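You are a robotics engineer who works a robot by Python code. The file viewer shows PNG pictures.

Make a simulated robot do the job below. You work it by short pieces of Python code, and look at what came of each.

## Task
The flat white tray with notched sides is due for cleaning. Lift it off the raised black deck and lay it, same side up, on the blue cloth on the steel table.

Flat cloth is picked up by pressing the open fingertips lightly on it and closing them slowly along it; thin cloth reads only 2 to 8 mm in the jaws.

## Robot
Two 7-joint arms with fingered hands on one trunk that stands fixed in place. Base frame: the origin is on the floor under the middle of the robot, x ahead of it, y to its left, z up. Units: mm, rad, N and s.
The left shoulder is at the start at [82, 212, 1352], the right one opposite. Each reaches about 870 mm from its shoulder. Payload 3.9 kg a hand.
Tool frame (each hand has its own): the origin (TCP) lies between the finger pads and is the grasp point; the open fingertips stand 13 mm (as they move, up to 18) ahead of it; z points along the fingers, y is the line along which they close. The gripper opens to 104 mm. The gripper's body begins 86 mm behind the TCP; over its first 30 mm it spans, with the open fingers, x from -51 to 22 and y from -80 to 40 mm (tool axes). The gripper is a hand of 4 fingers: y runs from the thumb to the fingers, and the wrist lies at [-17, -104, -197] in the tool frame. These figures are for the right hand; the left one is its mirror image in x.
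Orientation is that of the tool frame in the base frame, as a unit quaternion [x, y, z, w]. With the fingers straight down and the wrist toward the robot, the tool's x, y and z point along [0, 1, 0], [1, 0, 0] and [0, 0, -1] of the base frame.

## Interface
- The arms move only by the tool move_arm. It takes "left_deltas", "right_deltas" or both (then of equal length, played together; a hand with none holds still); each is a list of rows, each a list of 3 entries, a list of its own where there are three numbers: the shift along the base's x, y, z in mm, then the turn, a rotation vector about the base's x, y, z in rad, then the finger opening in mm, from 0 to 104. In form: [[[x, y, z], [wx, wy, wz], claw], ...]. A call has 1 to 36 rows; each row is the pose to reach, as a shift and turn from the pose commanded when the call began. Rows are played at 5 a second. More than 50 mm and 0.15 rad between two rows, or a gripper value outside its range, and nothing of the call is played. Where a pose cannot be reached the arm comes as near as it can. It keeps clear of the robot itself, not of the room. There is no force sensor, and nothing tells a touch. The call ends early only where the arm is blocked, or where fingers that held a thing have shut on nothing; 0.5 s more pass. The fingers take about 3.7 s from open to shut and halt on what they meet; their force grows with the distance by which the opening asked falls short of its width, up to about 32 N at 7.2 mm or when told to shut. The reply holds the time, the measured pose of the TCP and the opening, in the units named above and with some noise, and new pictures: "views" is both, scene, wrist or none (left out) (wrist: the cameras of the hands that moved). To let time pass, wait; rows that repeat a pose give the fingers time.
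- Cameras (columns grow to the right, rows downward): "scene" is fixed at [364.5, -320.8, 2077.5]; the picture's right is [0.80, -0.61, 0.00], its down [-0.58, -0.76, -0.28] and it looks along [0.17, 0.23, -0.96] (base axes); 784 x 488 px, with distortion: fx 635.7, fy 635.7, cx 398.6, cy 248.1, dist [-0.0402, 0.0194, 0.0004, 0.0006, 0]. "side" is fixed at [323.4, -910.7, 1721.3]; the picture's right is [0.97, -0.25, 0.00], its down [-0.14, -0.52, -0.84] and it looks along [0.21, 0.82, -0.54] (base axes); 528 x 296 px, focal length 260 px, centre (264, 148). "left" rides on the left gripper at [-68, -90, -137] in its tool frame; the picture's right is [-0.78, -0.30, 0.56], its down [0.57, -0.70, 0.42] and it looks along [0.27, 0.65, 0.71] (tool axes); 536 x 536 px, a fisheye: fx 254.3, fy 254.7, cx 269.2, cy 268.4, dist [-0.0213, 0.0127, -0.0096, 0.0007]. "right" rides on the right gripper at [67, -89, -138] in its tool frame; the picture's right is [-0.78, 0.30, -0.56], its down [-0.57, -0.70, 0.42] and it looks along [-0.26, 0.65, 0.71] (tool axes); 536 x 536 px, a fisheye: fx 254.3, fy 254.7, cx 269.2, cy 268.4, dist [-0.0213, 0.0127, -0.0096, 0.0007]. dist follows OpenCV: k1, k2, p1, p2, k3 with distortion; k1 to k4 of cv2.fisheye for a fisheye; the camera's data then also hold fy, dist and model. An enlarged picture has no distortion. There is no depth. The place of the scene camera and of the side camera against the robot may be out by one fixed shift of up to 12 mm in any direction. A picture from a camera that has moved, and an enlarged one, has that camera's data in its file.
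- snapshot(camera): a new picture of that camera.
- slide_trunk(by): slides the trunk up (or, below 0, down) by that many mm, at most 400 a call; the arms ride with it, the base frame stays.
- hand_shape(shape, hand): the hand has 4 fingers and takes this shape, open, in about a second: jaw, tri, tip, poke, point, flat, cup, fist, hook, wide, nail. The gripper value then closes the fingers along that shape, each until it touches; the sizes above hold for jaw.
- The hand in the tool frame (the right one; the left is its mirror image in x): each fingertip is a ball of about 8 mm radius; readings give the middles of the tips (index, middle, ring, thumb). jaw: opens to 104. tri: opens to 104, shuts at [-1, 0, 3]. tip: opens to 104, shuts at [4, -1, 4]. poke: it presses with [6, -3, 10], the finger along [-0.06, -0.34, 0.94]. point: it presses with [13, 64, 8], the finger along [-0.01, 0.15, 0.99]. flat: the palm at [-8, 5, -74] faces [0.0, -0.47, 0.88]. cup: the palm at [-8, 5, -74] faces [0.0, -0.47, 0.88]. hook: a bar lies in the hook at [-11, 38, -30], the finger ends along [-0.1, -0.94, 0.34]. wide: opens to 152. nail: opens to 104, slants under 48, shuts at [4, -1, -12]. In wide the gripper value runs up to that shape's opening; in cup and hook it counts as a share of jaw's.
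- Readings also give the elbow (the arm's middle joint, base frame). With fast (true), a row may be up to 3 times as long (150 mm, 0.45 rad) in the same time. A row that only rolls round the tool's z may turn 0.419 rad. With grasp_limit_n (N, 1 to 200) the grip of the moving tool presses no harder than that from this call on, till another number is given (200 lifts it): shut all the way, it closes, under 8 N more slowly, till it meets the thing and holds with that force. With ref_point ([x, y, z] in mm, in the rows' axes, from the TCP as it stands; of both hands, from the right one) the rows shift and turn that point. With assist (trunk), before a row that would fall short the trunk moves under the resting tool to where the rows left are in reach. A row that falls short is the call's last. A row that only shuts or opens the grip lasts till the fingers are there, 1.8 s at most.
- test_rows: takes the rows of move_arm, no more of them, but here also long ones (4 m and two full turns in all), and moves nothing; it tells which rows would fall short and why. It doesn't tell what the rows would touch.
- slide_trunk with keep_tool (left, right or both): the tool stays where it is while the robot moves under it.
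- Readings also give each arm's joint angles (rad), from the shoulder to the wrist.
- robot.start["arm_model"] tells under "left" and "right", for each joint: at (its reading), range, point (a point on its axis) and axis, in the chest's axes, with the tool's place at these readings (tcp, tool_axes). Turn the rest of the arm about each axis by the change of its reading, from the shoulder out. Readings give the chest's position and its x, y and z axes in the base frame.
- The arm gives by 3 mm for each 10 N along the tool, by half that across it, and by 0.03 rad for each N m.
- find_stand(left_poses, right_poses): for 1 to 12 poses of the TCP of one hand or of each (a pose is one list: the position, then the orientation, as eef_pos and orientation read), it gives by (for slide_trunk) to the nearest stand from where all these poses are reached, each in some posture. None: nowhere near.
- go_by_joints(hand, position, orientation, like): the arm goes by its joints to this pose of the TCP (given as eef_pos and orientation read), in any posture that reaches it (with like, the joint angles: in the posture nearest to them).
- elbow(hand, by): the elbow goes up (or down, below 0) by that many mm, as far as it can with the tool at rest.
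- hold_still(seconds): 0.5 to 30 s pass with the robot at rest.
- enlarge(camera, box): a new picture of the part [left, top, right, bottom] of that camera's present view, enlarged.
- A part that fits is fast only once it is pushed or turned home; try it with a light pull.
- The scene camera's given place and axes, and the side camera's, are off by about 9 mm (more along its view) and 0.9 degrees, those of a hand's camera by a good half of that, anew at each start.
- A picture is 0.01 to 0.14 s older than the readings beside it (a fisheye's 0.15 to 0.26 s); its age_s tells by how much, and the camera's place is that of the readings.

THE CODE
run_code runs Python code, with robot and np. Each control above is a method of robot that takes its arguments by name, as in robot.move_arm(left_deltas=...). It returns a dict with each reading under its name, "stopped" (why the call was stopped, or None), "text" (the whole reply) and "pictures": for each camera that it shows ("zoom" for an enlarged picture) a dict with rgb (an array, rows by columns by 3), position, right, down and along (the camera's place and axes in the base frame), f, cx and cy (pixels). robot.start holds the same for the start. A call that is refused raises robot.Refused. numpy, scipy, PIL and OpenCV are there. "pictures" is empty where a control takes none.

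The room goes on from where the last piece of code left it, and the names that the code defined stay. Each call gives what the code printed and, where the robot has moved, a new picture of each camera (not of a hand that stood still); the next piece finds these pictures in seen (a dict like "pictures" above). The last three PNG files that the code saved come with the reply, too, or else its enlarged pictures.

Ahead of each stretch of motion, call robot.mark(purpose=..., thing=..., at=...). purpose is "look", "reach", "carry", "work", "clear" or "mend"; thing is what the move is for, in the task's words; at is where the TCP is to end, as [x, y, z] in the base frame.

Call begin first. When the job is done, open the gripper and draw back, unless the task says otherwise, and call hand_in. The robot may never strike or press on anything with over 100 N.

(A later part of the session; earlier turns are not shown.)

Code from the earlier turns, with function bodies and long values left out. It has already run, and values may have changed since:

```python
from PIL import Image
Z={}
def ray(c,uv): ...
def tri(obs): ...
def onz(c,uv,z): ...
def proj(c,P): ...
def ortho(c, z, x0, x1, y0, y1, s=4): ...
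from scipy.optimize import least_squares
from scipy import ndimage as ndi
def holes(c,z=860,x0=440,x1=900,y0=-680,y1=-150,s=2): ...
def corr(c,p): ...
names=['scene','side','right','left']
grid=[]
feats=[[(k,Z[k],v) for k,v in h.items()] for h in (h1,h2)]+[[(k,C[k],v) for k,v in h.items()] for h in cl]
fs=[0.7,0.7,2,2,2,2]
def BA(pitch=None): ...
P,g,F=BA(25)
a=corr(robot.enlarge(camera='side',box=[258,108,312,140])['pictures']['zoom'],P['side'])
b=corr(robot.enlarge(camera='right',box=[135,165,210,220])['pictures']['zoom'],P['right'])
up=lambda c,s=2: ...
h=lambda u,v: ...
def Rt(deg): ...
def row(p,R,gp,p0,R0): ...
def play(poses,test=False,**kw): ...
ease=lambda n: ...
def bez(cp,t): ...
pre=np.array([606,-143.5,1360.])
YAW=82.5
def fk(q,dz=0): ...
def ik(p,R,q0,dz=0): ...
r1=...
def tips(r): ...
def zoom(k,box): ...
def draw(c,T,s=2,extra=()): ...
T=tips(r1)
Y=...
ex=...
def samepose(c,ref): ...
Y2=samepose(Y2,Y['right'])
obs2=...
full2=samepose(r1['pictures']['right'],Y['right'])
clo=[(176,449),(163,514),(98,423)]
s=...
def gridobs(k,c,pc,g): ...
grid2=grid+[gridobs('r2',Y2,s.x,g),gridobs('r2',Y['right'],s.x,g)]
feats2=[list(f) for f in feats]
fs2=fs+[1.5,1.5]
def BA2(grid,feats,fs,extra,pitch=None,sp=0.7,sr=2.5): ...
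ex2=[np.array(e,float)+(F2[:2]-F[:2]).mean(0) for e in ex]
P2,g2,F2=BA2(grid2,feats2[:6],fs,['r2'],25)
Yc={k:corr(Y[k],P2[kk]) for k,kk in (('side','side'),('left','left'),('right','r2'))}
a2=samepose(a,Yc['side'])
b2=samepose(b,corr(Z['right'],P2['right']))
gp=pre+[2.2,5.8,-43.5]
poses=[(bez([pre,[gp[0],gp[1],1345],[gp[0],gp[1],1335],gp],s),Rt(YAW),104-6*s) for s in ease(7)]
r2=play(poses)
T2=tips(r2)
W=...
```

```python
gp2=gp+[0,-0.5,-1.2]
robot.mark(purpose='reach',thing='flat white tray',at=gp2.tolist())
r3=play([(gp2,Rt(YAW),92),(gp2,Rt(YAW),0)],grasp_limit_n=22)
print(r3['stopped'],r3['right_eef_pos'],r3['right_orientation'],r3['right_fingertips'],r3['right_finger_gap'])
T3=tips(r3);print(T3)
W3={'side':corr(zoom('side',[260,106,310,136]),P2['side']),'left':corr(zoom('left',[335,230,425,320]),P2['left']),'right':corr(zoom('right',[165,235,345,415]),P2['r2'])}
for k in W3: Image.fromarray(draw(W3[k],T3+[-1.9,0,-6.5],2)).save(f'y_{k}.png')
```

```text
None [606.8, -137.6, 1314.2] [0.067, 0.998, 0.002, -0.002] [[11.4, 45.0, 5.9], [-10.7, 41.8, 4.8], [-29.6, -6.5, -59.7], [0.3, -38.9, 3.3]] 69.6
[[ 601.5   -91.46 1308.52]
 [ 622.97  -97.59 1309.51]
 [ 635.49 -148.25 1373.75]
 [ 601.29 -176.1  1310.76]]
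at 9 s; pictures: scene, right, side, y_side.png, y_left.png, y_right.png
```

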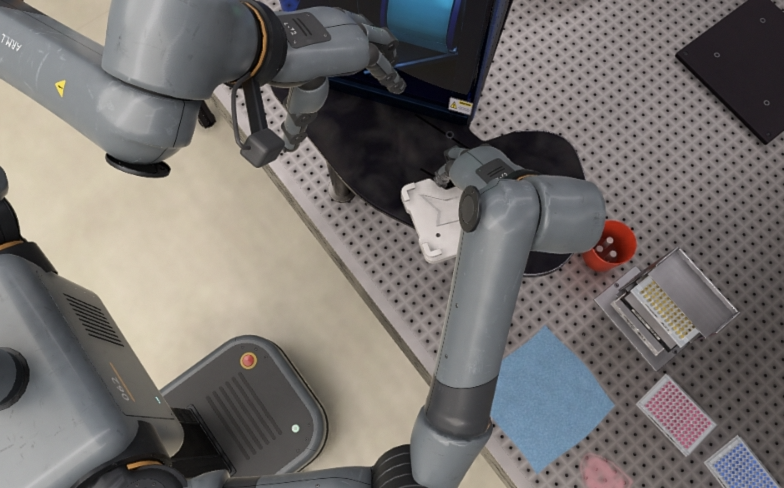

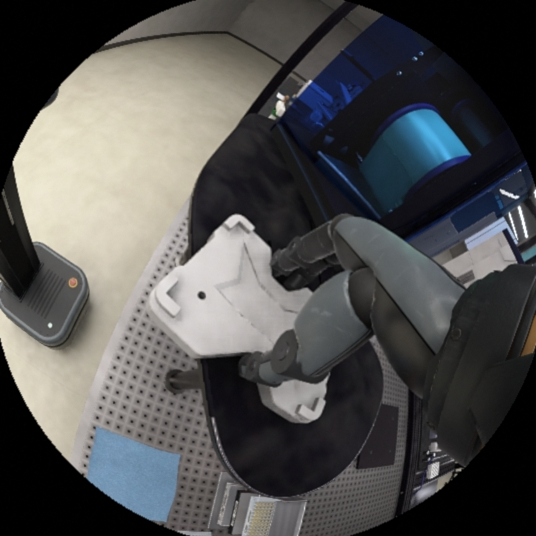

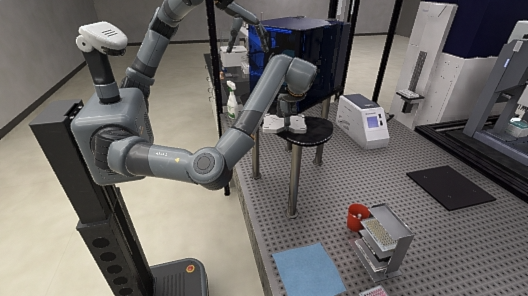

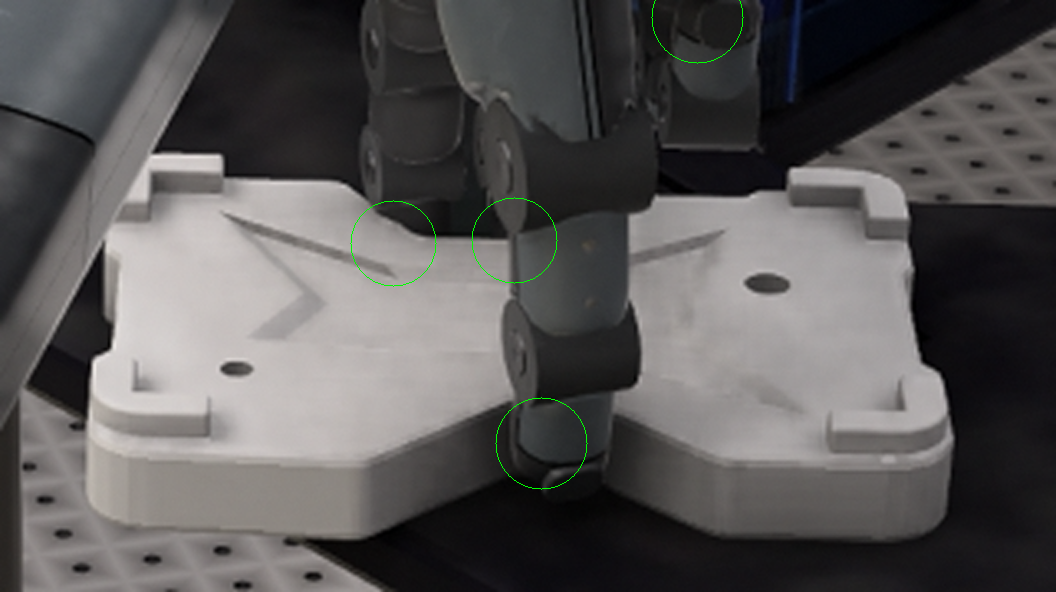

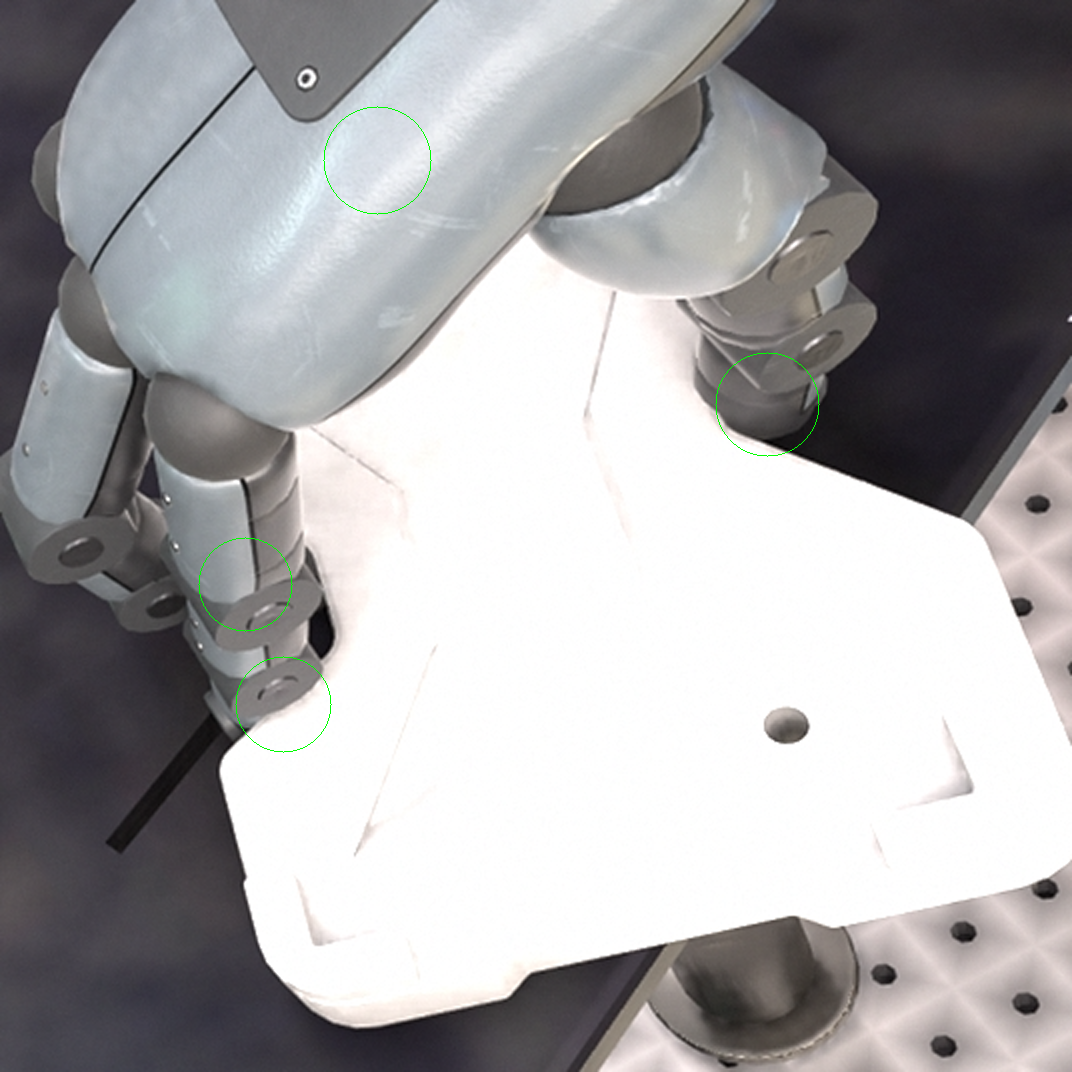

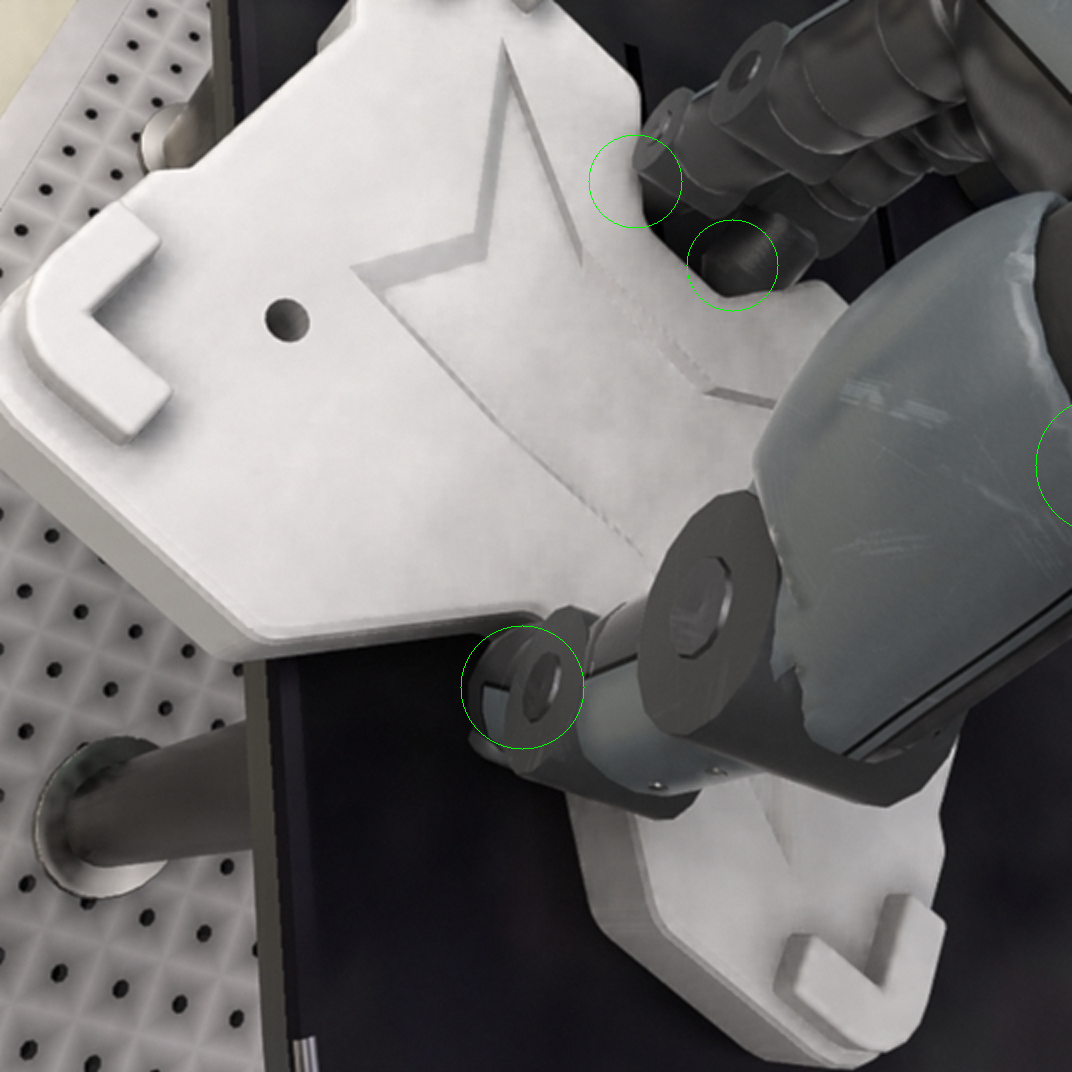

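```python
lift=gp2+[0,0,35]
robot.mark(purpose='carry',thing='flat white tray',at=lift.tolist())
r4=play([(gp2+(lift-gp2)*s,Rt(YAW),0) for s in ease(6)])
print(r4['stopped'],r4['right_eef_pos'],r4['right_orientation'],r4['right_fingertips'],r4['right_finger_gap'])
W4={'side':corr(zoom('side',[256,94,316,134]),P2['side']),'left':corr(zoom('left',[325,215,425,315]),P2['left']),'right':corr(zoom('right',[165,235,345,415]),P2['r2'])}
for k in W4: Image.fromarray(up(W4[k])).save(f'y_{k}.png')
```

```text
None [608.1, -138.3, 1349.4] [0.066, 0.998, 0.002, -0.002] [[11.4, 45.0, 5.9], [-10.7, 41.8, 4.8], [-29.8, -4.9, -63.9], [0.3, -37.2, 2.3]] 68.3
at 10 s; pictures: scene, right, side, y_side.png, y_left.png, y_right.png
```

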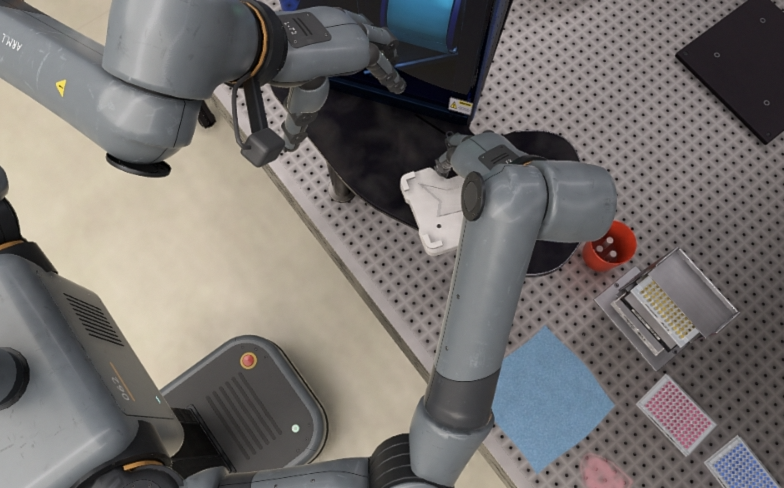

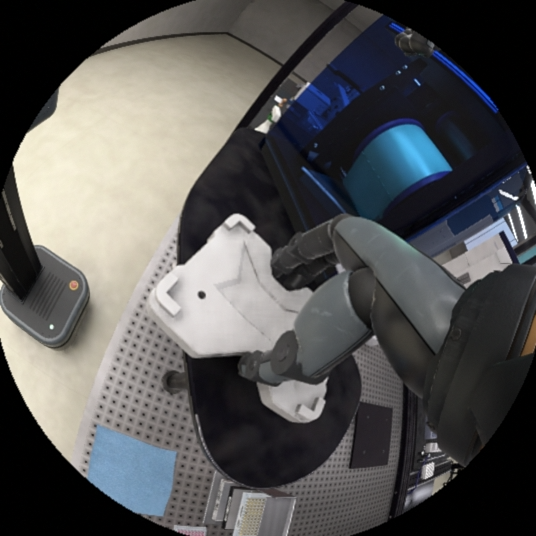

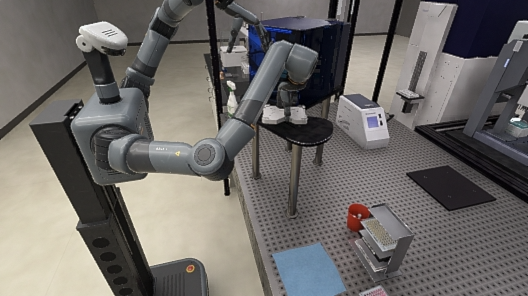

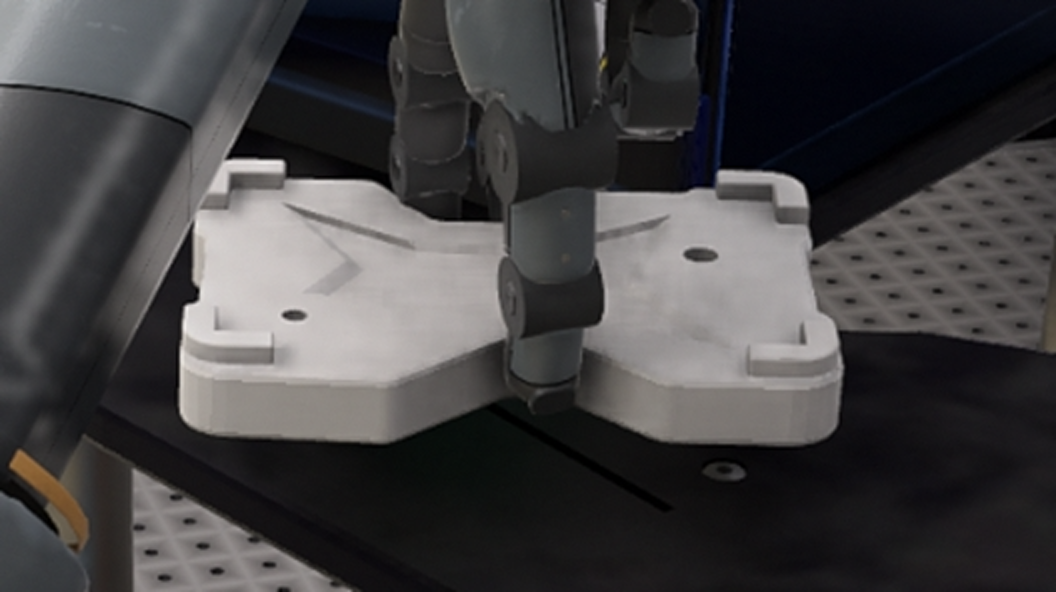

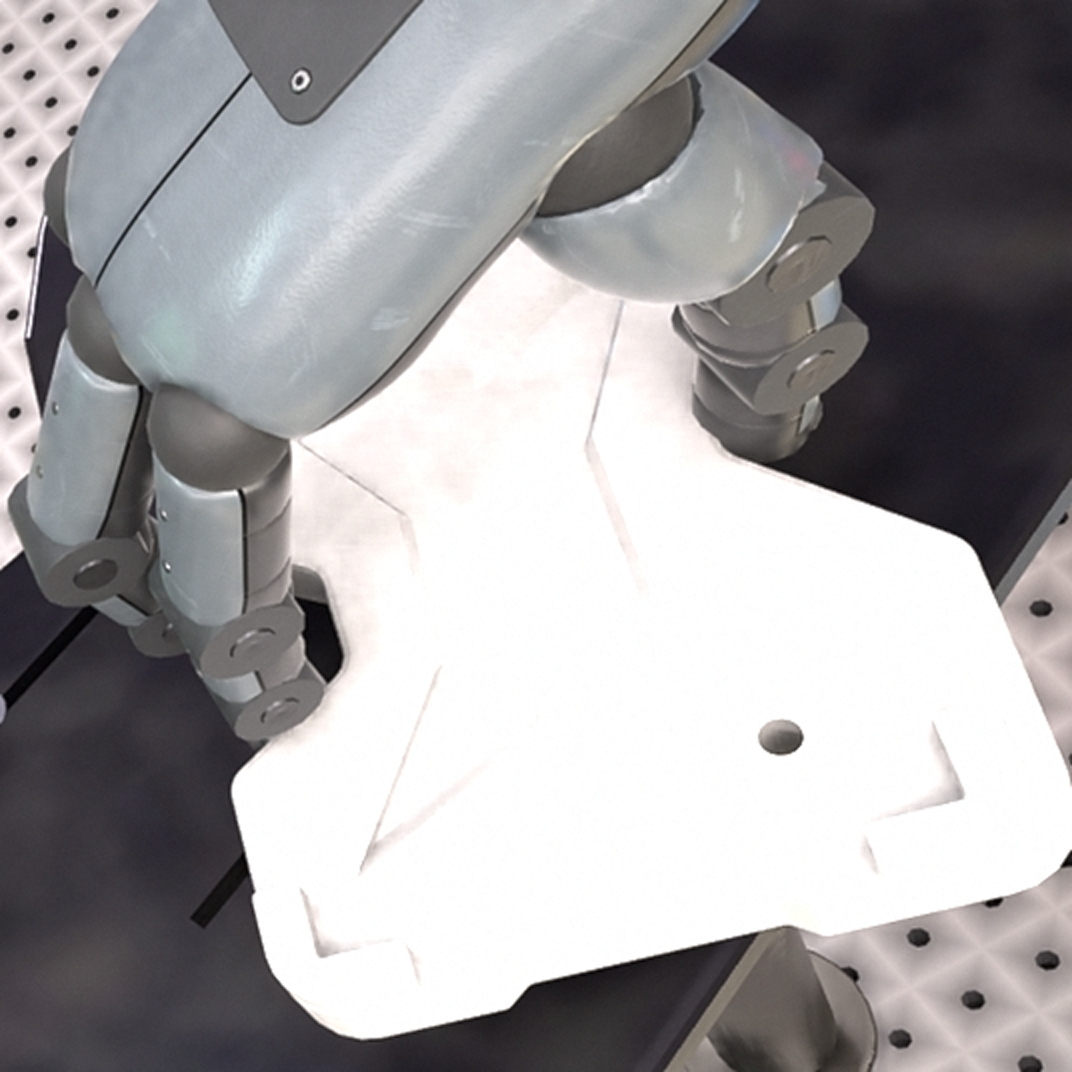

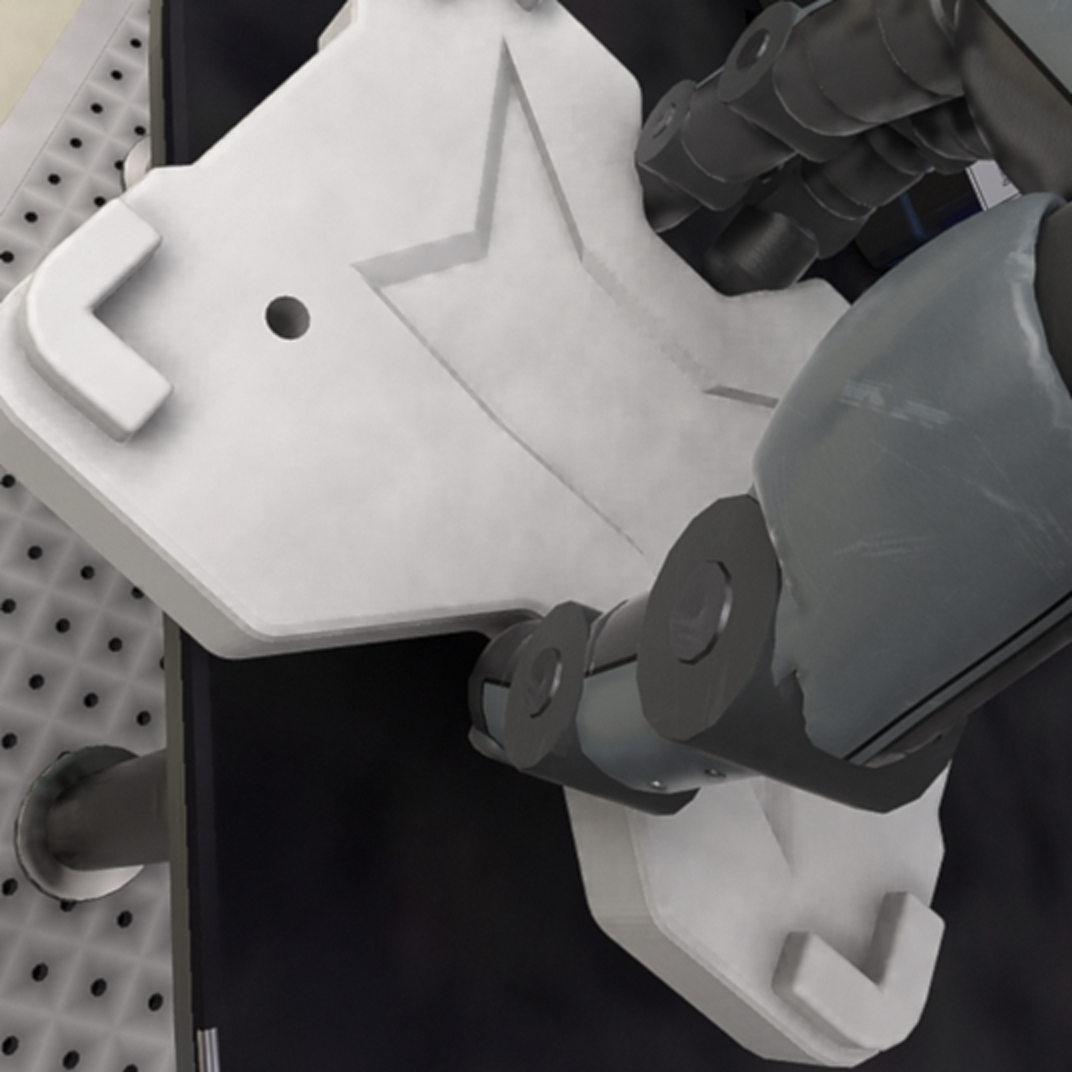

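```python
over=np.array([622,-422,903.])
A1=np.array([602,-320,1352.]);A2=np.array([600,-428,1352.]);A3=np.array([603,-428,1245.])
path=np.array([lift+(A1-lift)*t for t in np.linspace(0,1,50)]+[bez([A1,A2,A3],t) for t in np.linspace(0,1,50)[1:]]+[A3+(over-A3)*t for t in np.linspace(0,1,50)[1:]])
L=np.r_[0,np.cumsum(np.linalg.norm(np.diff(path,axis=0),axis=1))]
poses=[]
for s in ease(32):
    p=np.array([np.interp(s*L[-1],L,path[:,i]) for i in range(3)])
    poses.append((p,Rt(YAW+(8.5-YAW)*s),0))
print(np.array([p for p,_,_ in poses])[10:20])
t=play(poses+[(over-[0,0,30],Rt(8.5),0)],test=True)['text'];print(t)
if 'every row' in t:
    robot.mark(purpose='carry',thing='flat white tray',at=over.tolist())
    r5=play(poses);print(r5['text'])
    W5={'side':corr(zoom('side',[260,226,370,296]),P2['side']),'left':corr(zoom('left',[420,230,520,330]),P2['left']),'scene':corr(zoom('scene',[450,310,650,488]),P2['scene']),'right':corr(zoom('right',[165,235,345,415]),P2['r2'])}
    for k in ('side','left','right'): Image.fromarray(up(W5[k])).save(f'y_{k}.png')
```

```text
[[ 601.84 -329.09 1351.8 ]
 [ 601.4  -358.92 1347.7 ]
 [ 601.2  -387.62 1335.84]
 [ 601.39 -410.47 1313.83]
 [ 601.98 -423.49 1284.27]
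 [ 602.81 -427.87 1251.92]
 [ 604.43 -427.55 1219.24]
 [ 606.23 -426.98 1186.83]
 [ 608.   -426.42 1154.93]
 [ 609.73 -425.87 1123.8 ]]
every row is in reach
right fingertips at the last pose, as now bent (base frame): [[664.0, -404.0, 867.0], [665.0, -427.0, 869.0], [621.0, -452.0, 937.0], [584.0, -428.0, 870.0]]
time: 17.2
left_eef_pos: [506.0, -38.4, 1542.7]
left_orientation: [0.707, 0.707, 0.0, -0.001]
left_finger_gap: 103.5
left_shape: jaw
left_fingertips: [[-12.0, 58.3, 2.5], [11.4, 60.4, 4.3], [35.1, 60.1, 0.2], [0.5, -60.2, 0.4]]
left_joint angles: [2.494, 0.803, -1.48, 1.431, 1.902, -1.613, 1.168]
left_elbow: [243.5, 255.1, 1587.8]
right_eef_pos: [620.6, -423.1, 901.7]
right_orientation: [0.652, 0.758, -0.002, -0.002]
right_finger_gap: 67.0
right_shape: tri
right_fingertips: [[11.4, 45.0, 5.9], [-11.2, 43.6, 3.7], [-30.4, -3.3, -65.3], [0.3, -37.2, 2.3]]
right_joint angles: [0.387, 1.094, -0.649, 1.463, 1.026, -0.674, 0.223]
right_elbow: [182.4, -464.1, 1194.1]
right joints allow a turn about the tool's z of: [2.269, -1.047]
trunk travel left (down, up): [-769.0, 171.0]
chest position: [-0.2, -1.3, 1316.0]
chest axes: [[1.0, 0.0, -0.0005], [0.0, 1.0, 0.0004], [0.0005, -0.0004, 1.0]]
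at 17 s; pictures: scene, right, side, y_side.png, y_left.png, y_right.png
```

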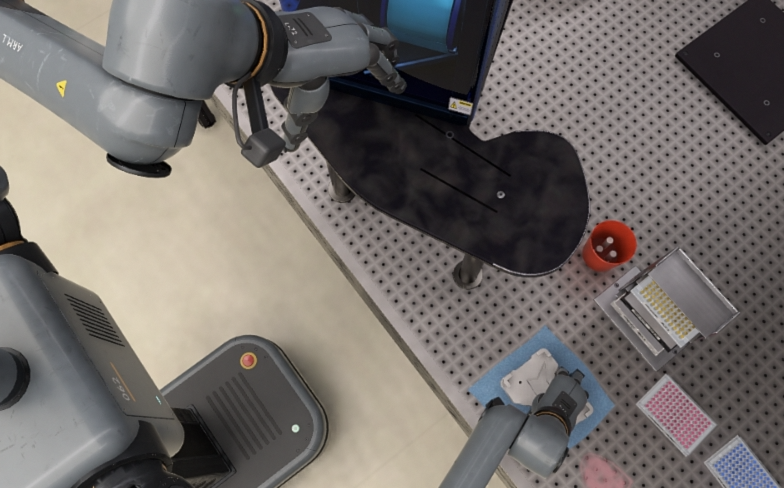

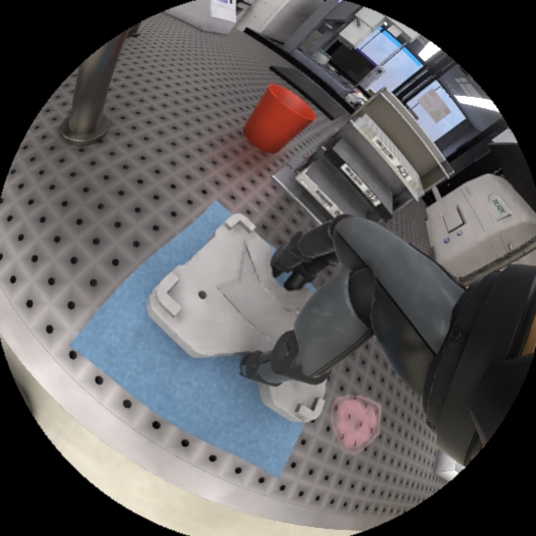

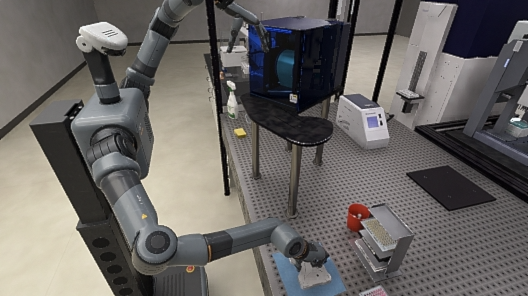

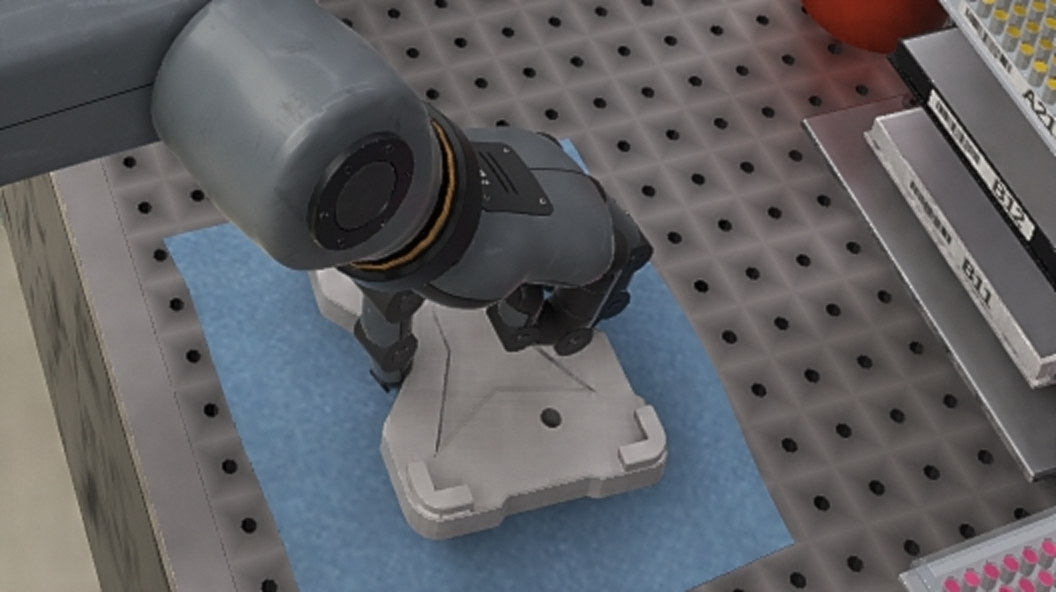

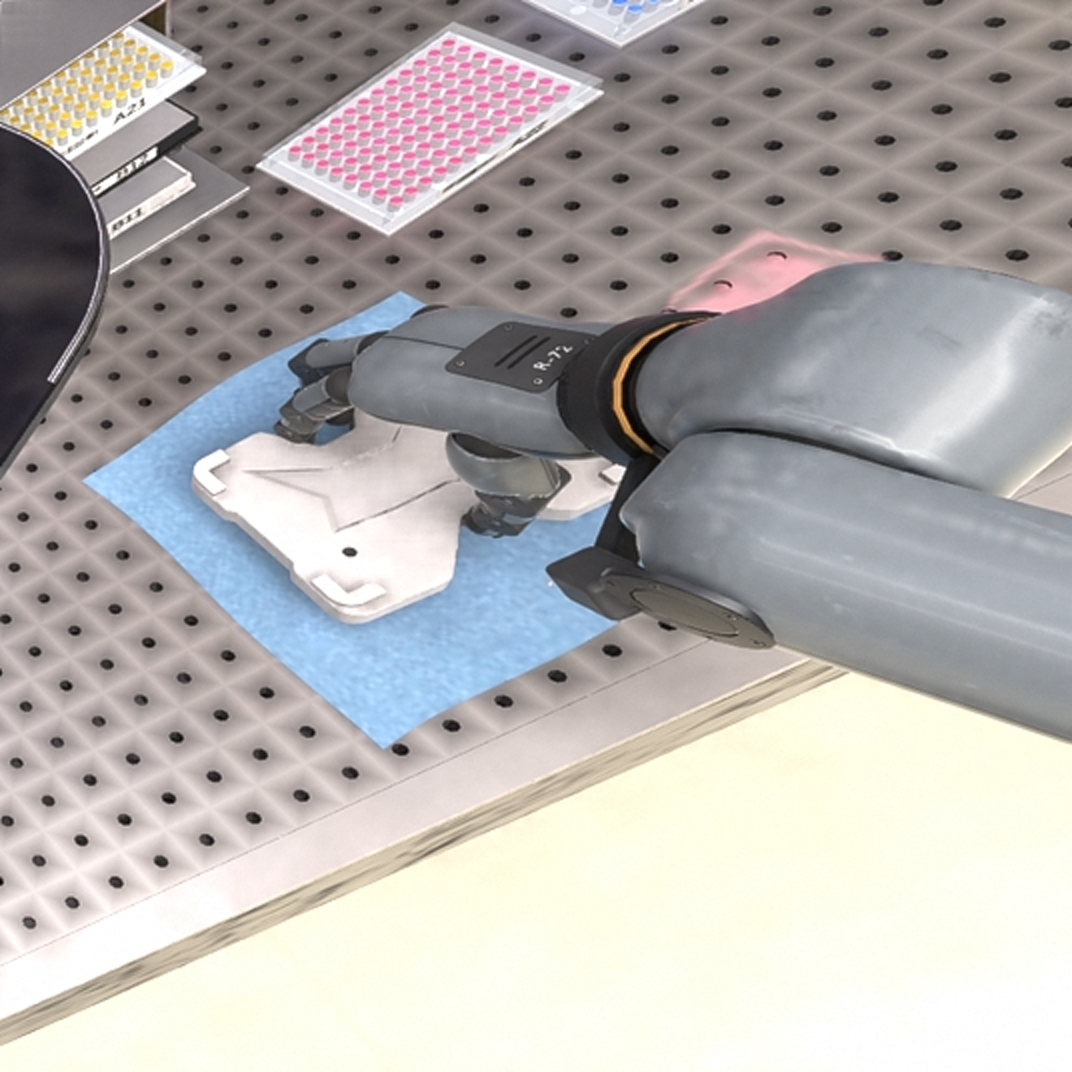

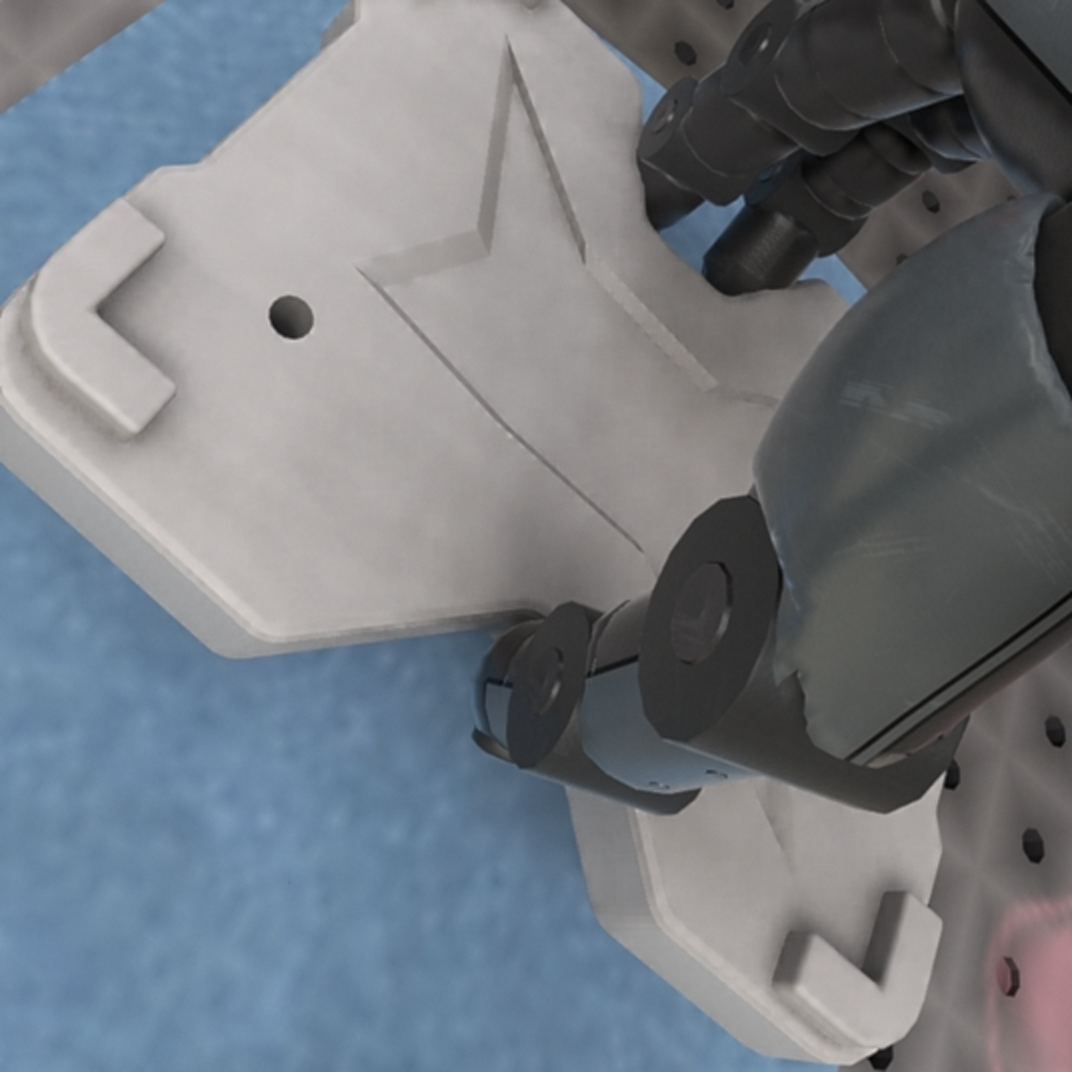

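```python
def pnp(c,p_init):
    k,_,ij,uv=gridobs('v',c,p_init,g2);a_=g2[3]/1000;R2=np.array([[np.cos(a_),-np.sin(a_)],[np.sin(a_),np.cos(a_)]])
    Wd=np.c_[ij*g2[4]@R2.T+g2[:2],np.full(len(ij),g2[2])]
    s=least_squares(lambda p:(proj(corr(c,p),Wd)-uv).ravel(),p_init,loss='soft_l1');print(s.x,np.sqrt(np.mean(s.fun**2)));return corr(c,s.x)
V=pnp(zoom('right',[20,130,300,410]),P2['r2'])
wr=samepose(W5['right'],V)
def dark(c,uv,r=9):
    u,v=int(uv[0]),int(uv[1]);g_=c['rgb'][v-r:v+r+1,u-r:u+r+1].astype(float).mean(2);w=np.clip(np.median(g_)*0.75-g_,0,None);cy_,cx_=ndi.center_of_mass(w);return (u-r+cx_,v-r+cy_)
p,e=tri([(wr,h(291,317)),(W5['left'],h(349,552))]);print(p,e)
uv=dark(W5['scene'],proj(W5['scene'],p)[0]);print(uv)
print(tri([(wr,h(291,317)),(W5['scene'],uv)]),tri([(wr,h(291,317)),(W5['scene'],uv),(W5['left'],h(349,552))]))
print('far corner bracket inner top',tri([(wr,h(879,984)),(W5['side'],h(436,491))]))
print('near corner bracket inner top',tri([(wr,h(96,311)),(W5['left'],h(347,593))]))
Image.fromarray(ortho(W5['scene'],898,500,740,-540,-300,4)).save('o.png')
```

```text
v 176 175 [-0.08 -0.02]
[-3.58 -1.71 -6.35 -8.55  9.78 -2.48] 0.1195905918509082
[ 596.12 -372.77  902.67] [0.12 0.12]
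(np.float64(308.34099088751054), np.float64(196.22574469714374))
(array([ 597.06, -372.54,  901.15]), array([0.41, 0.41])) (array([ 596.34, -372.53,  902.7 ]), array([0.35, 0.63, 0.33]))
far corner bracket inner top (array([ 577.79, -485.68,  902.14]), array([0.37, 0.37]))
near corner bracket inner top (array([ 578.97, -355.87,  906.38]), array([0.6, 0.6]))
at 17 s; pictures: o.png
```

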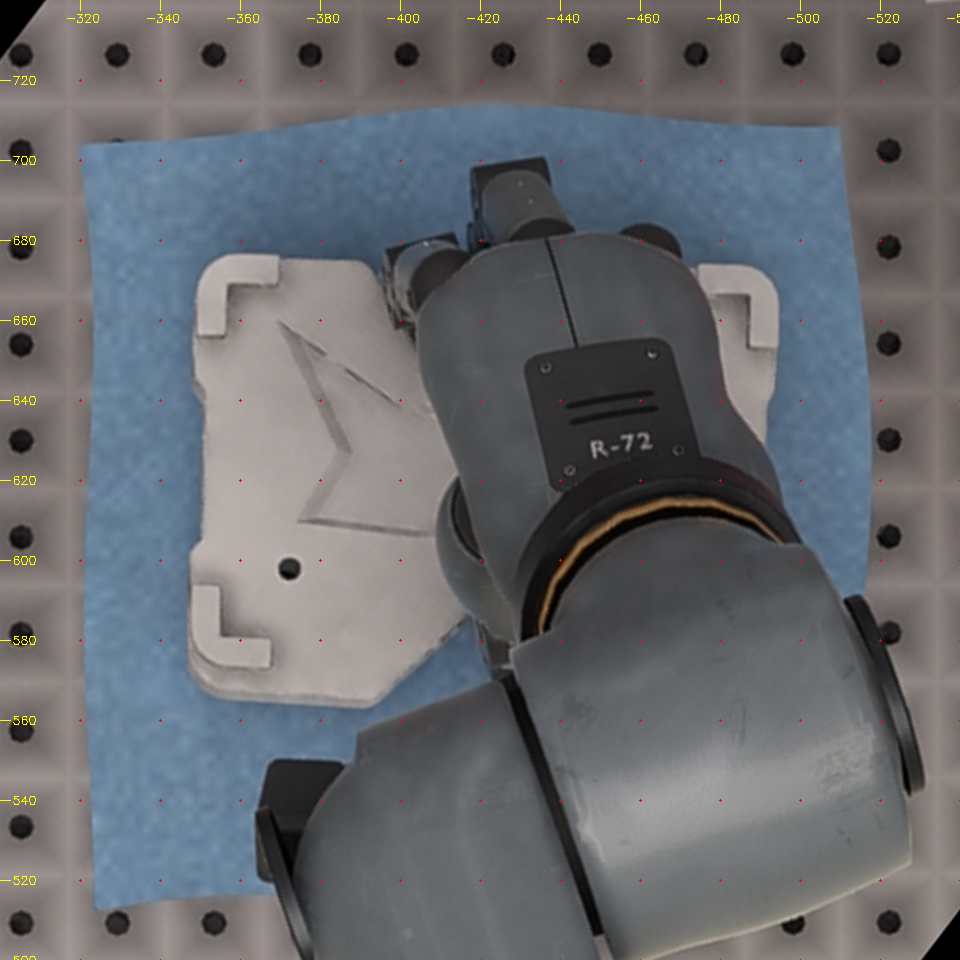

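```python
down=over+[0,0,-29.5]
robot.mark(purpose='carry',thing='flat white tray',at=down.tolist())
r6=play([(over+(down-over)*s,Rt(8.5),0) for s in (0.12,0.35,0.58,0.76,0.88,0.96,1)])
print(r6['stopped'],r6['right_eef_pos'],r6['right_orientation'],r6['right_fingertips'],r6['right_finger_gap'])
W6={'side':corr(zoom('side',[275,250,355,296]),P2['side']),'left':corr(zoom('left',[435,250,495,310]),P2['left']),'scene':corr(zoom('scene',[480,335,610,435]),P2['scene']),'right':corr(zoom('right',[165,235,345,415]),P2['r2'])}
V=pnp(zoom('right',[20,100,320,400]),P2['r2']);wr=samepose(W6['right'],V)
uv=dark(wr,h(291,317),22);print(np.array(uv)*2+0.5)
q=np.array([596.5,-372.5,872])
print(tri([(wr,uv)]+[(W6[k],dark(W6[k],proj(W6[k],q)[0],16)) for k in ('scene','left')]))
for k in ('side','left','right'): Image.fromarray(up(W6[k])).save(f'y_{k}.png')
```

```text
None [621.8, -422.8, 874.4] [0.652, 0.758, -0.002, 0.0] [[11.1, 46.2, 5.9], [-11.2, 43.6, 3.7], [-30.4, -3.3, -65.3], [0.3, -37.2, 2.3]] 67.0
v 159 157 [-0.02 -0.04]
[-4.41 -1.54 -6.16 -8.36  7.14 -3.38] 0.27439080795112075
[289.04 317.43]
(array([ 597.78, -373.05,  873.86]), array([1.05, 0.75, 1.36]))
at 19 s; pictures: scene, right, side, y_side.png, y_left.png, y_right.png
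```

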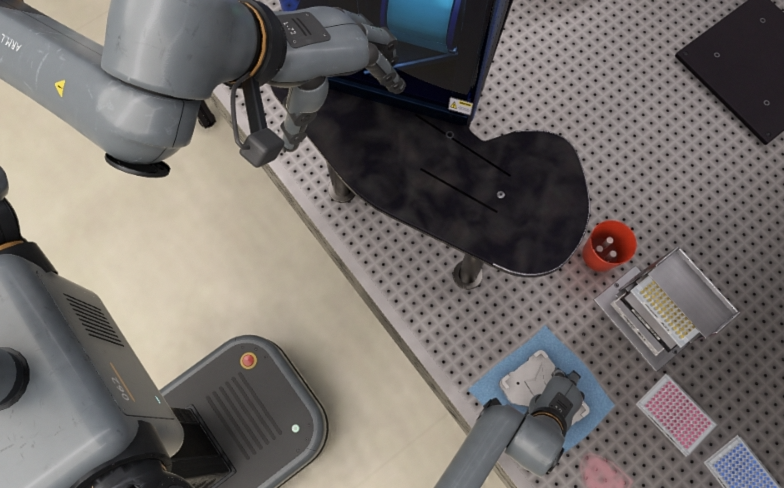

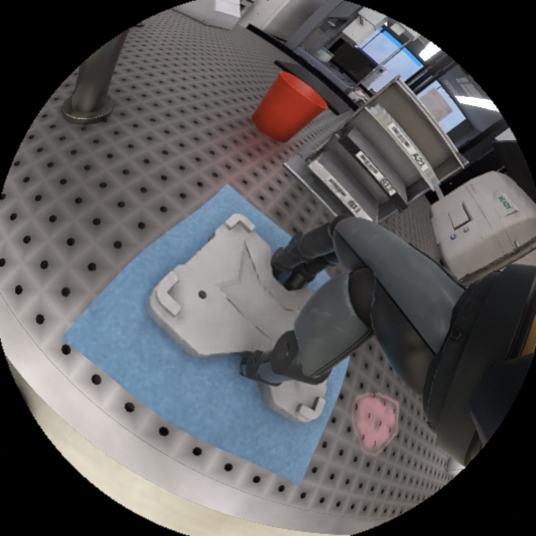

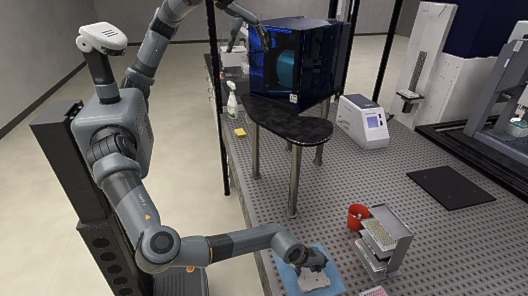

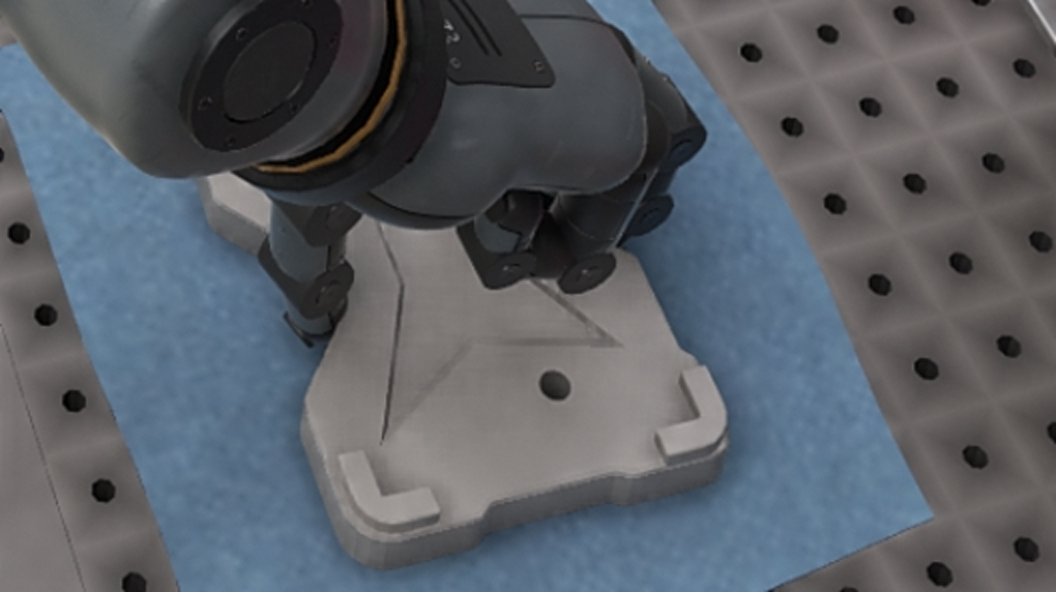

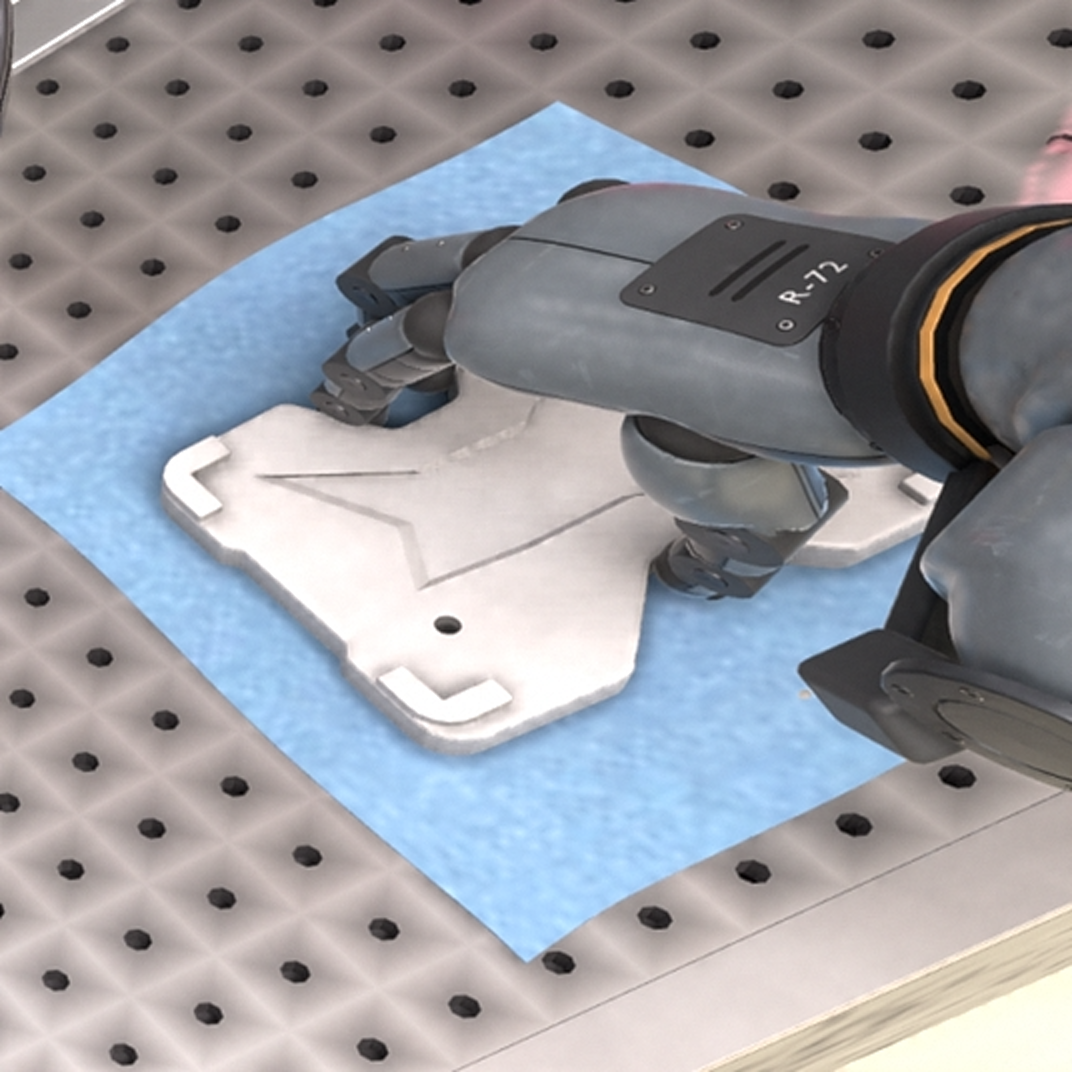

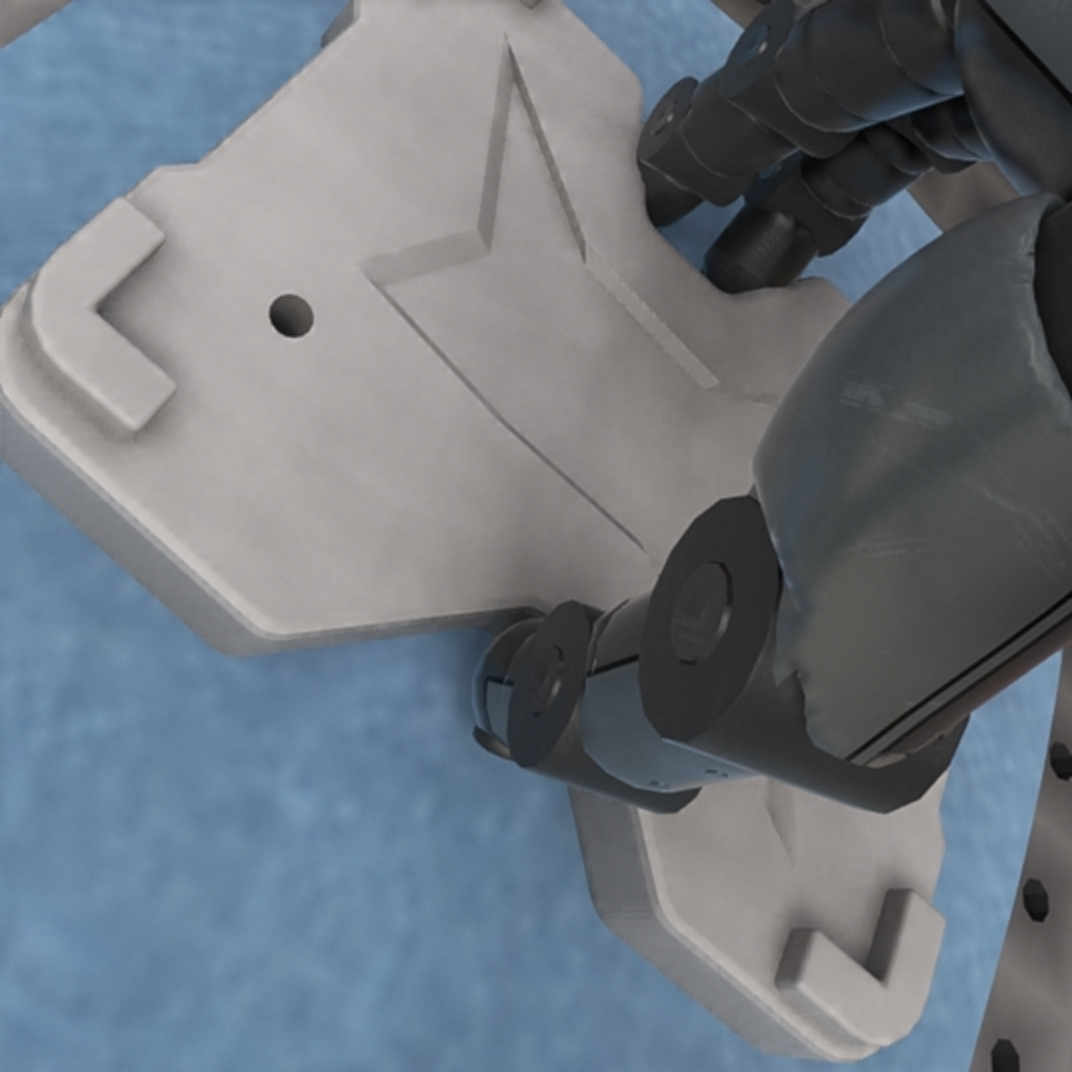

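```python
away=np.array([540,-430,1030.])
robot.mark(purpose='clear',thing='flat white tray',at=away.tolist())
r7=play([(down,Rt(8.5),96)]);print(r7['stopped'],r7['right_finger_gap'],r7['right_fingertips'],r7['right_eef_pos'])
if r7['right_finger_gap']>86:
    r8=play([(bez([down,down+[0,0,70],down+[0,0,110],away],s),Rt(8.5),96) for s in ease(11)])
    print(r8['stopped'],r8['right_eef_pos'],r8['right_finger_gap'])
E={'side':corr(zoom('side',[265,236,365,296]),P2['side']),'scene':corr(zoom('scene',[450,310,650,488]),P2['scene']),'right':corr(zoom('right',[130,220,310,400]),P2['r2'])}
for k in E: Image.fromarray(E[k]['rgb']).save(f'e_{k}.png')
```

```text
None 97.0 [[12.8, 59.0, 2.4], [-11.1, 57.2, 3.5], [-30.1, -6.6, -54.7], [0.3, -57.6, 1.8]] [621.5, -422.4, 872.7]
None [539.0, -428.6, 1028.7] 97.0
at 23 s; pictures: scene, right, side, e_side.png, e_scene.png, e_right.png
```

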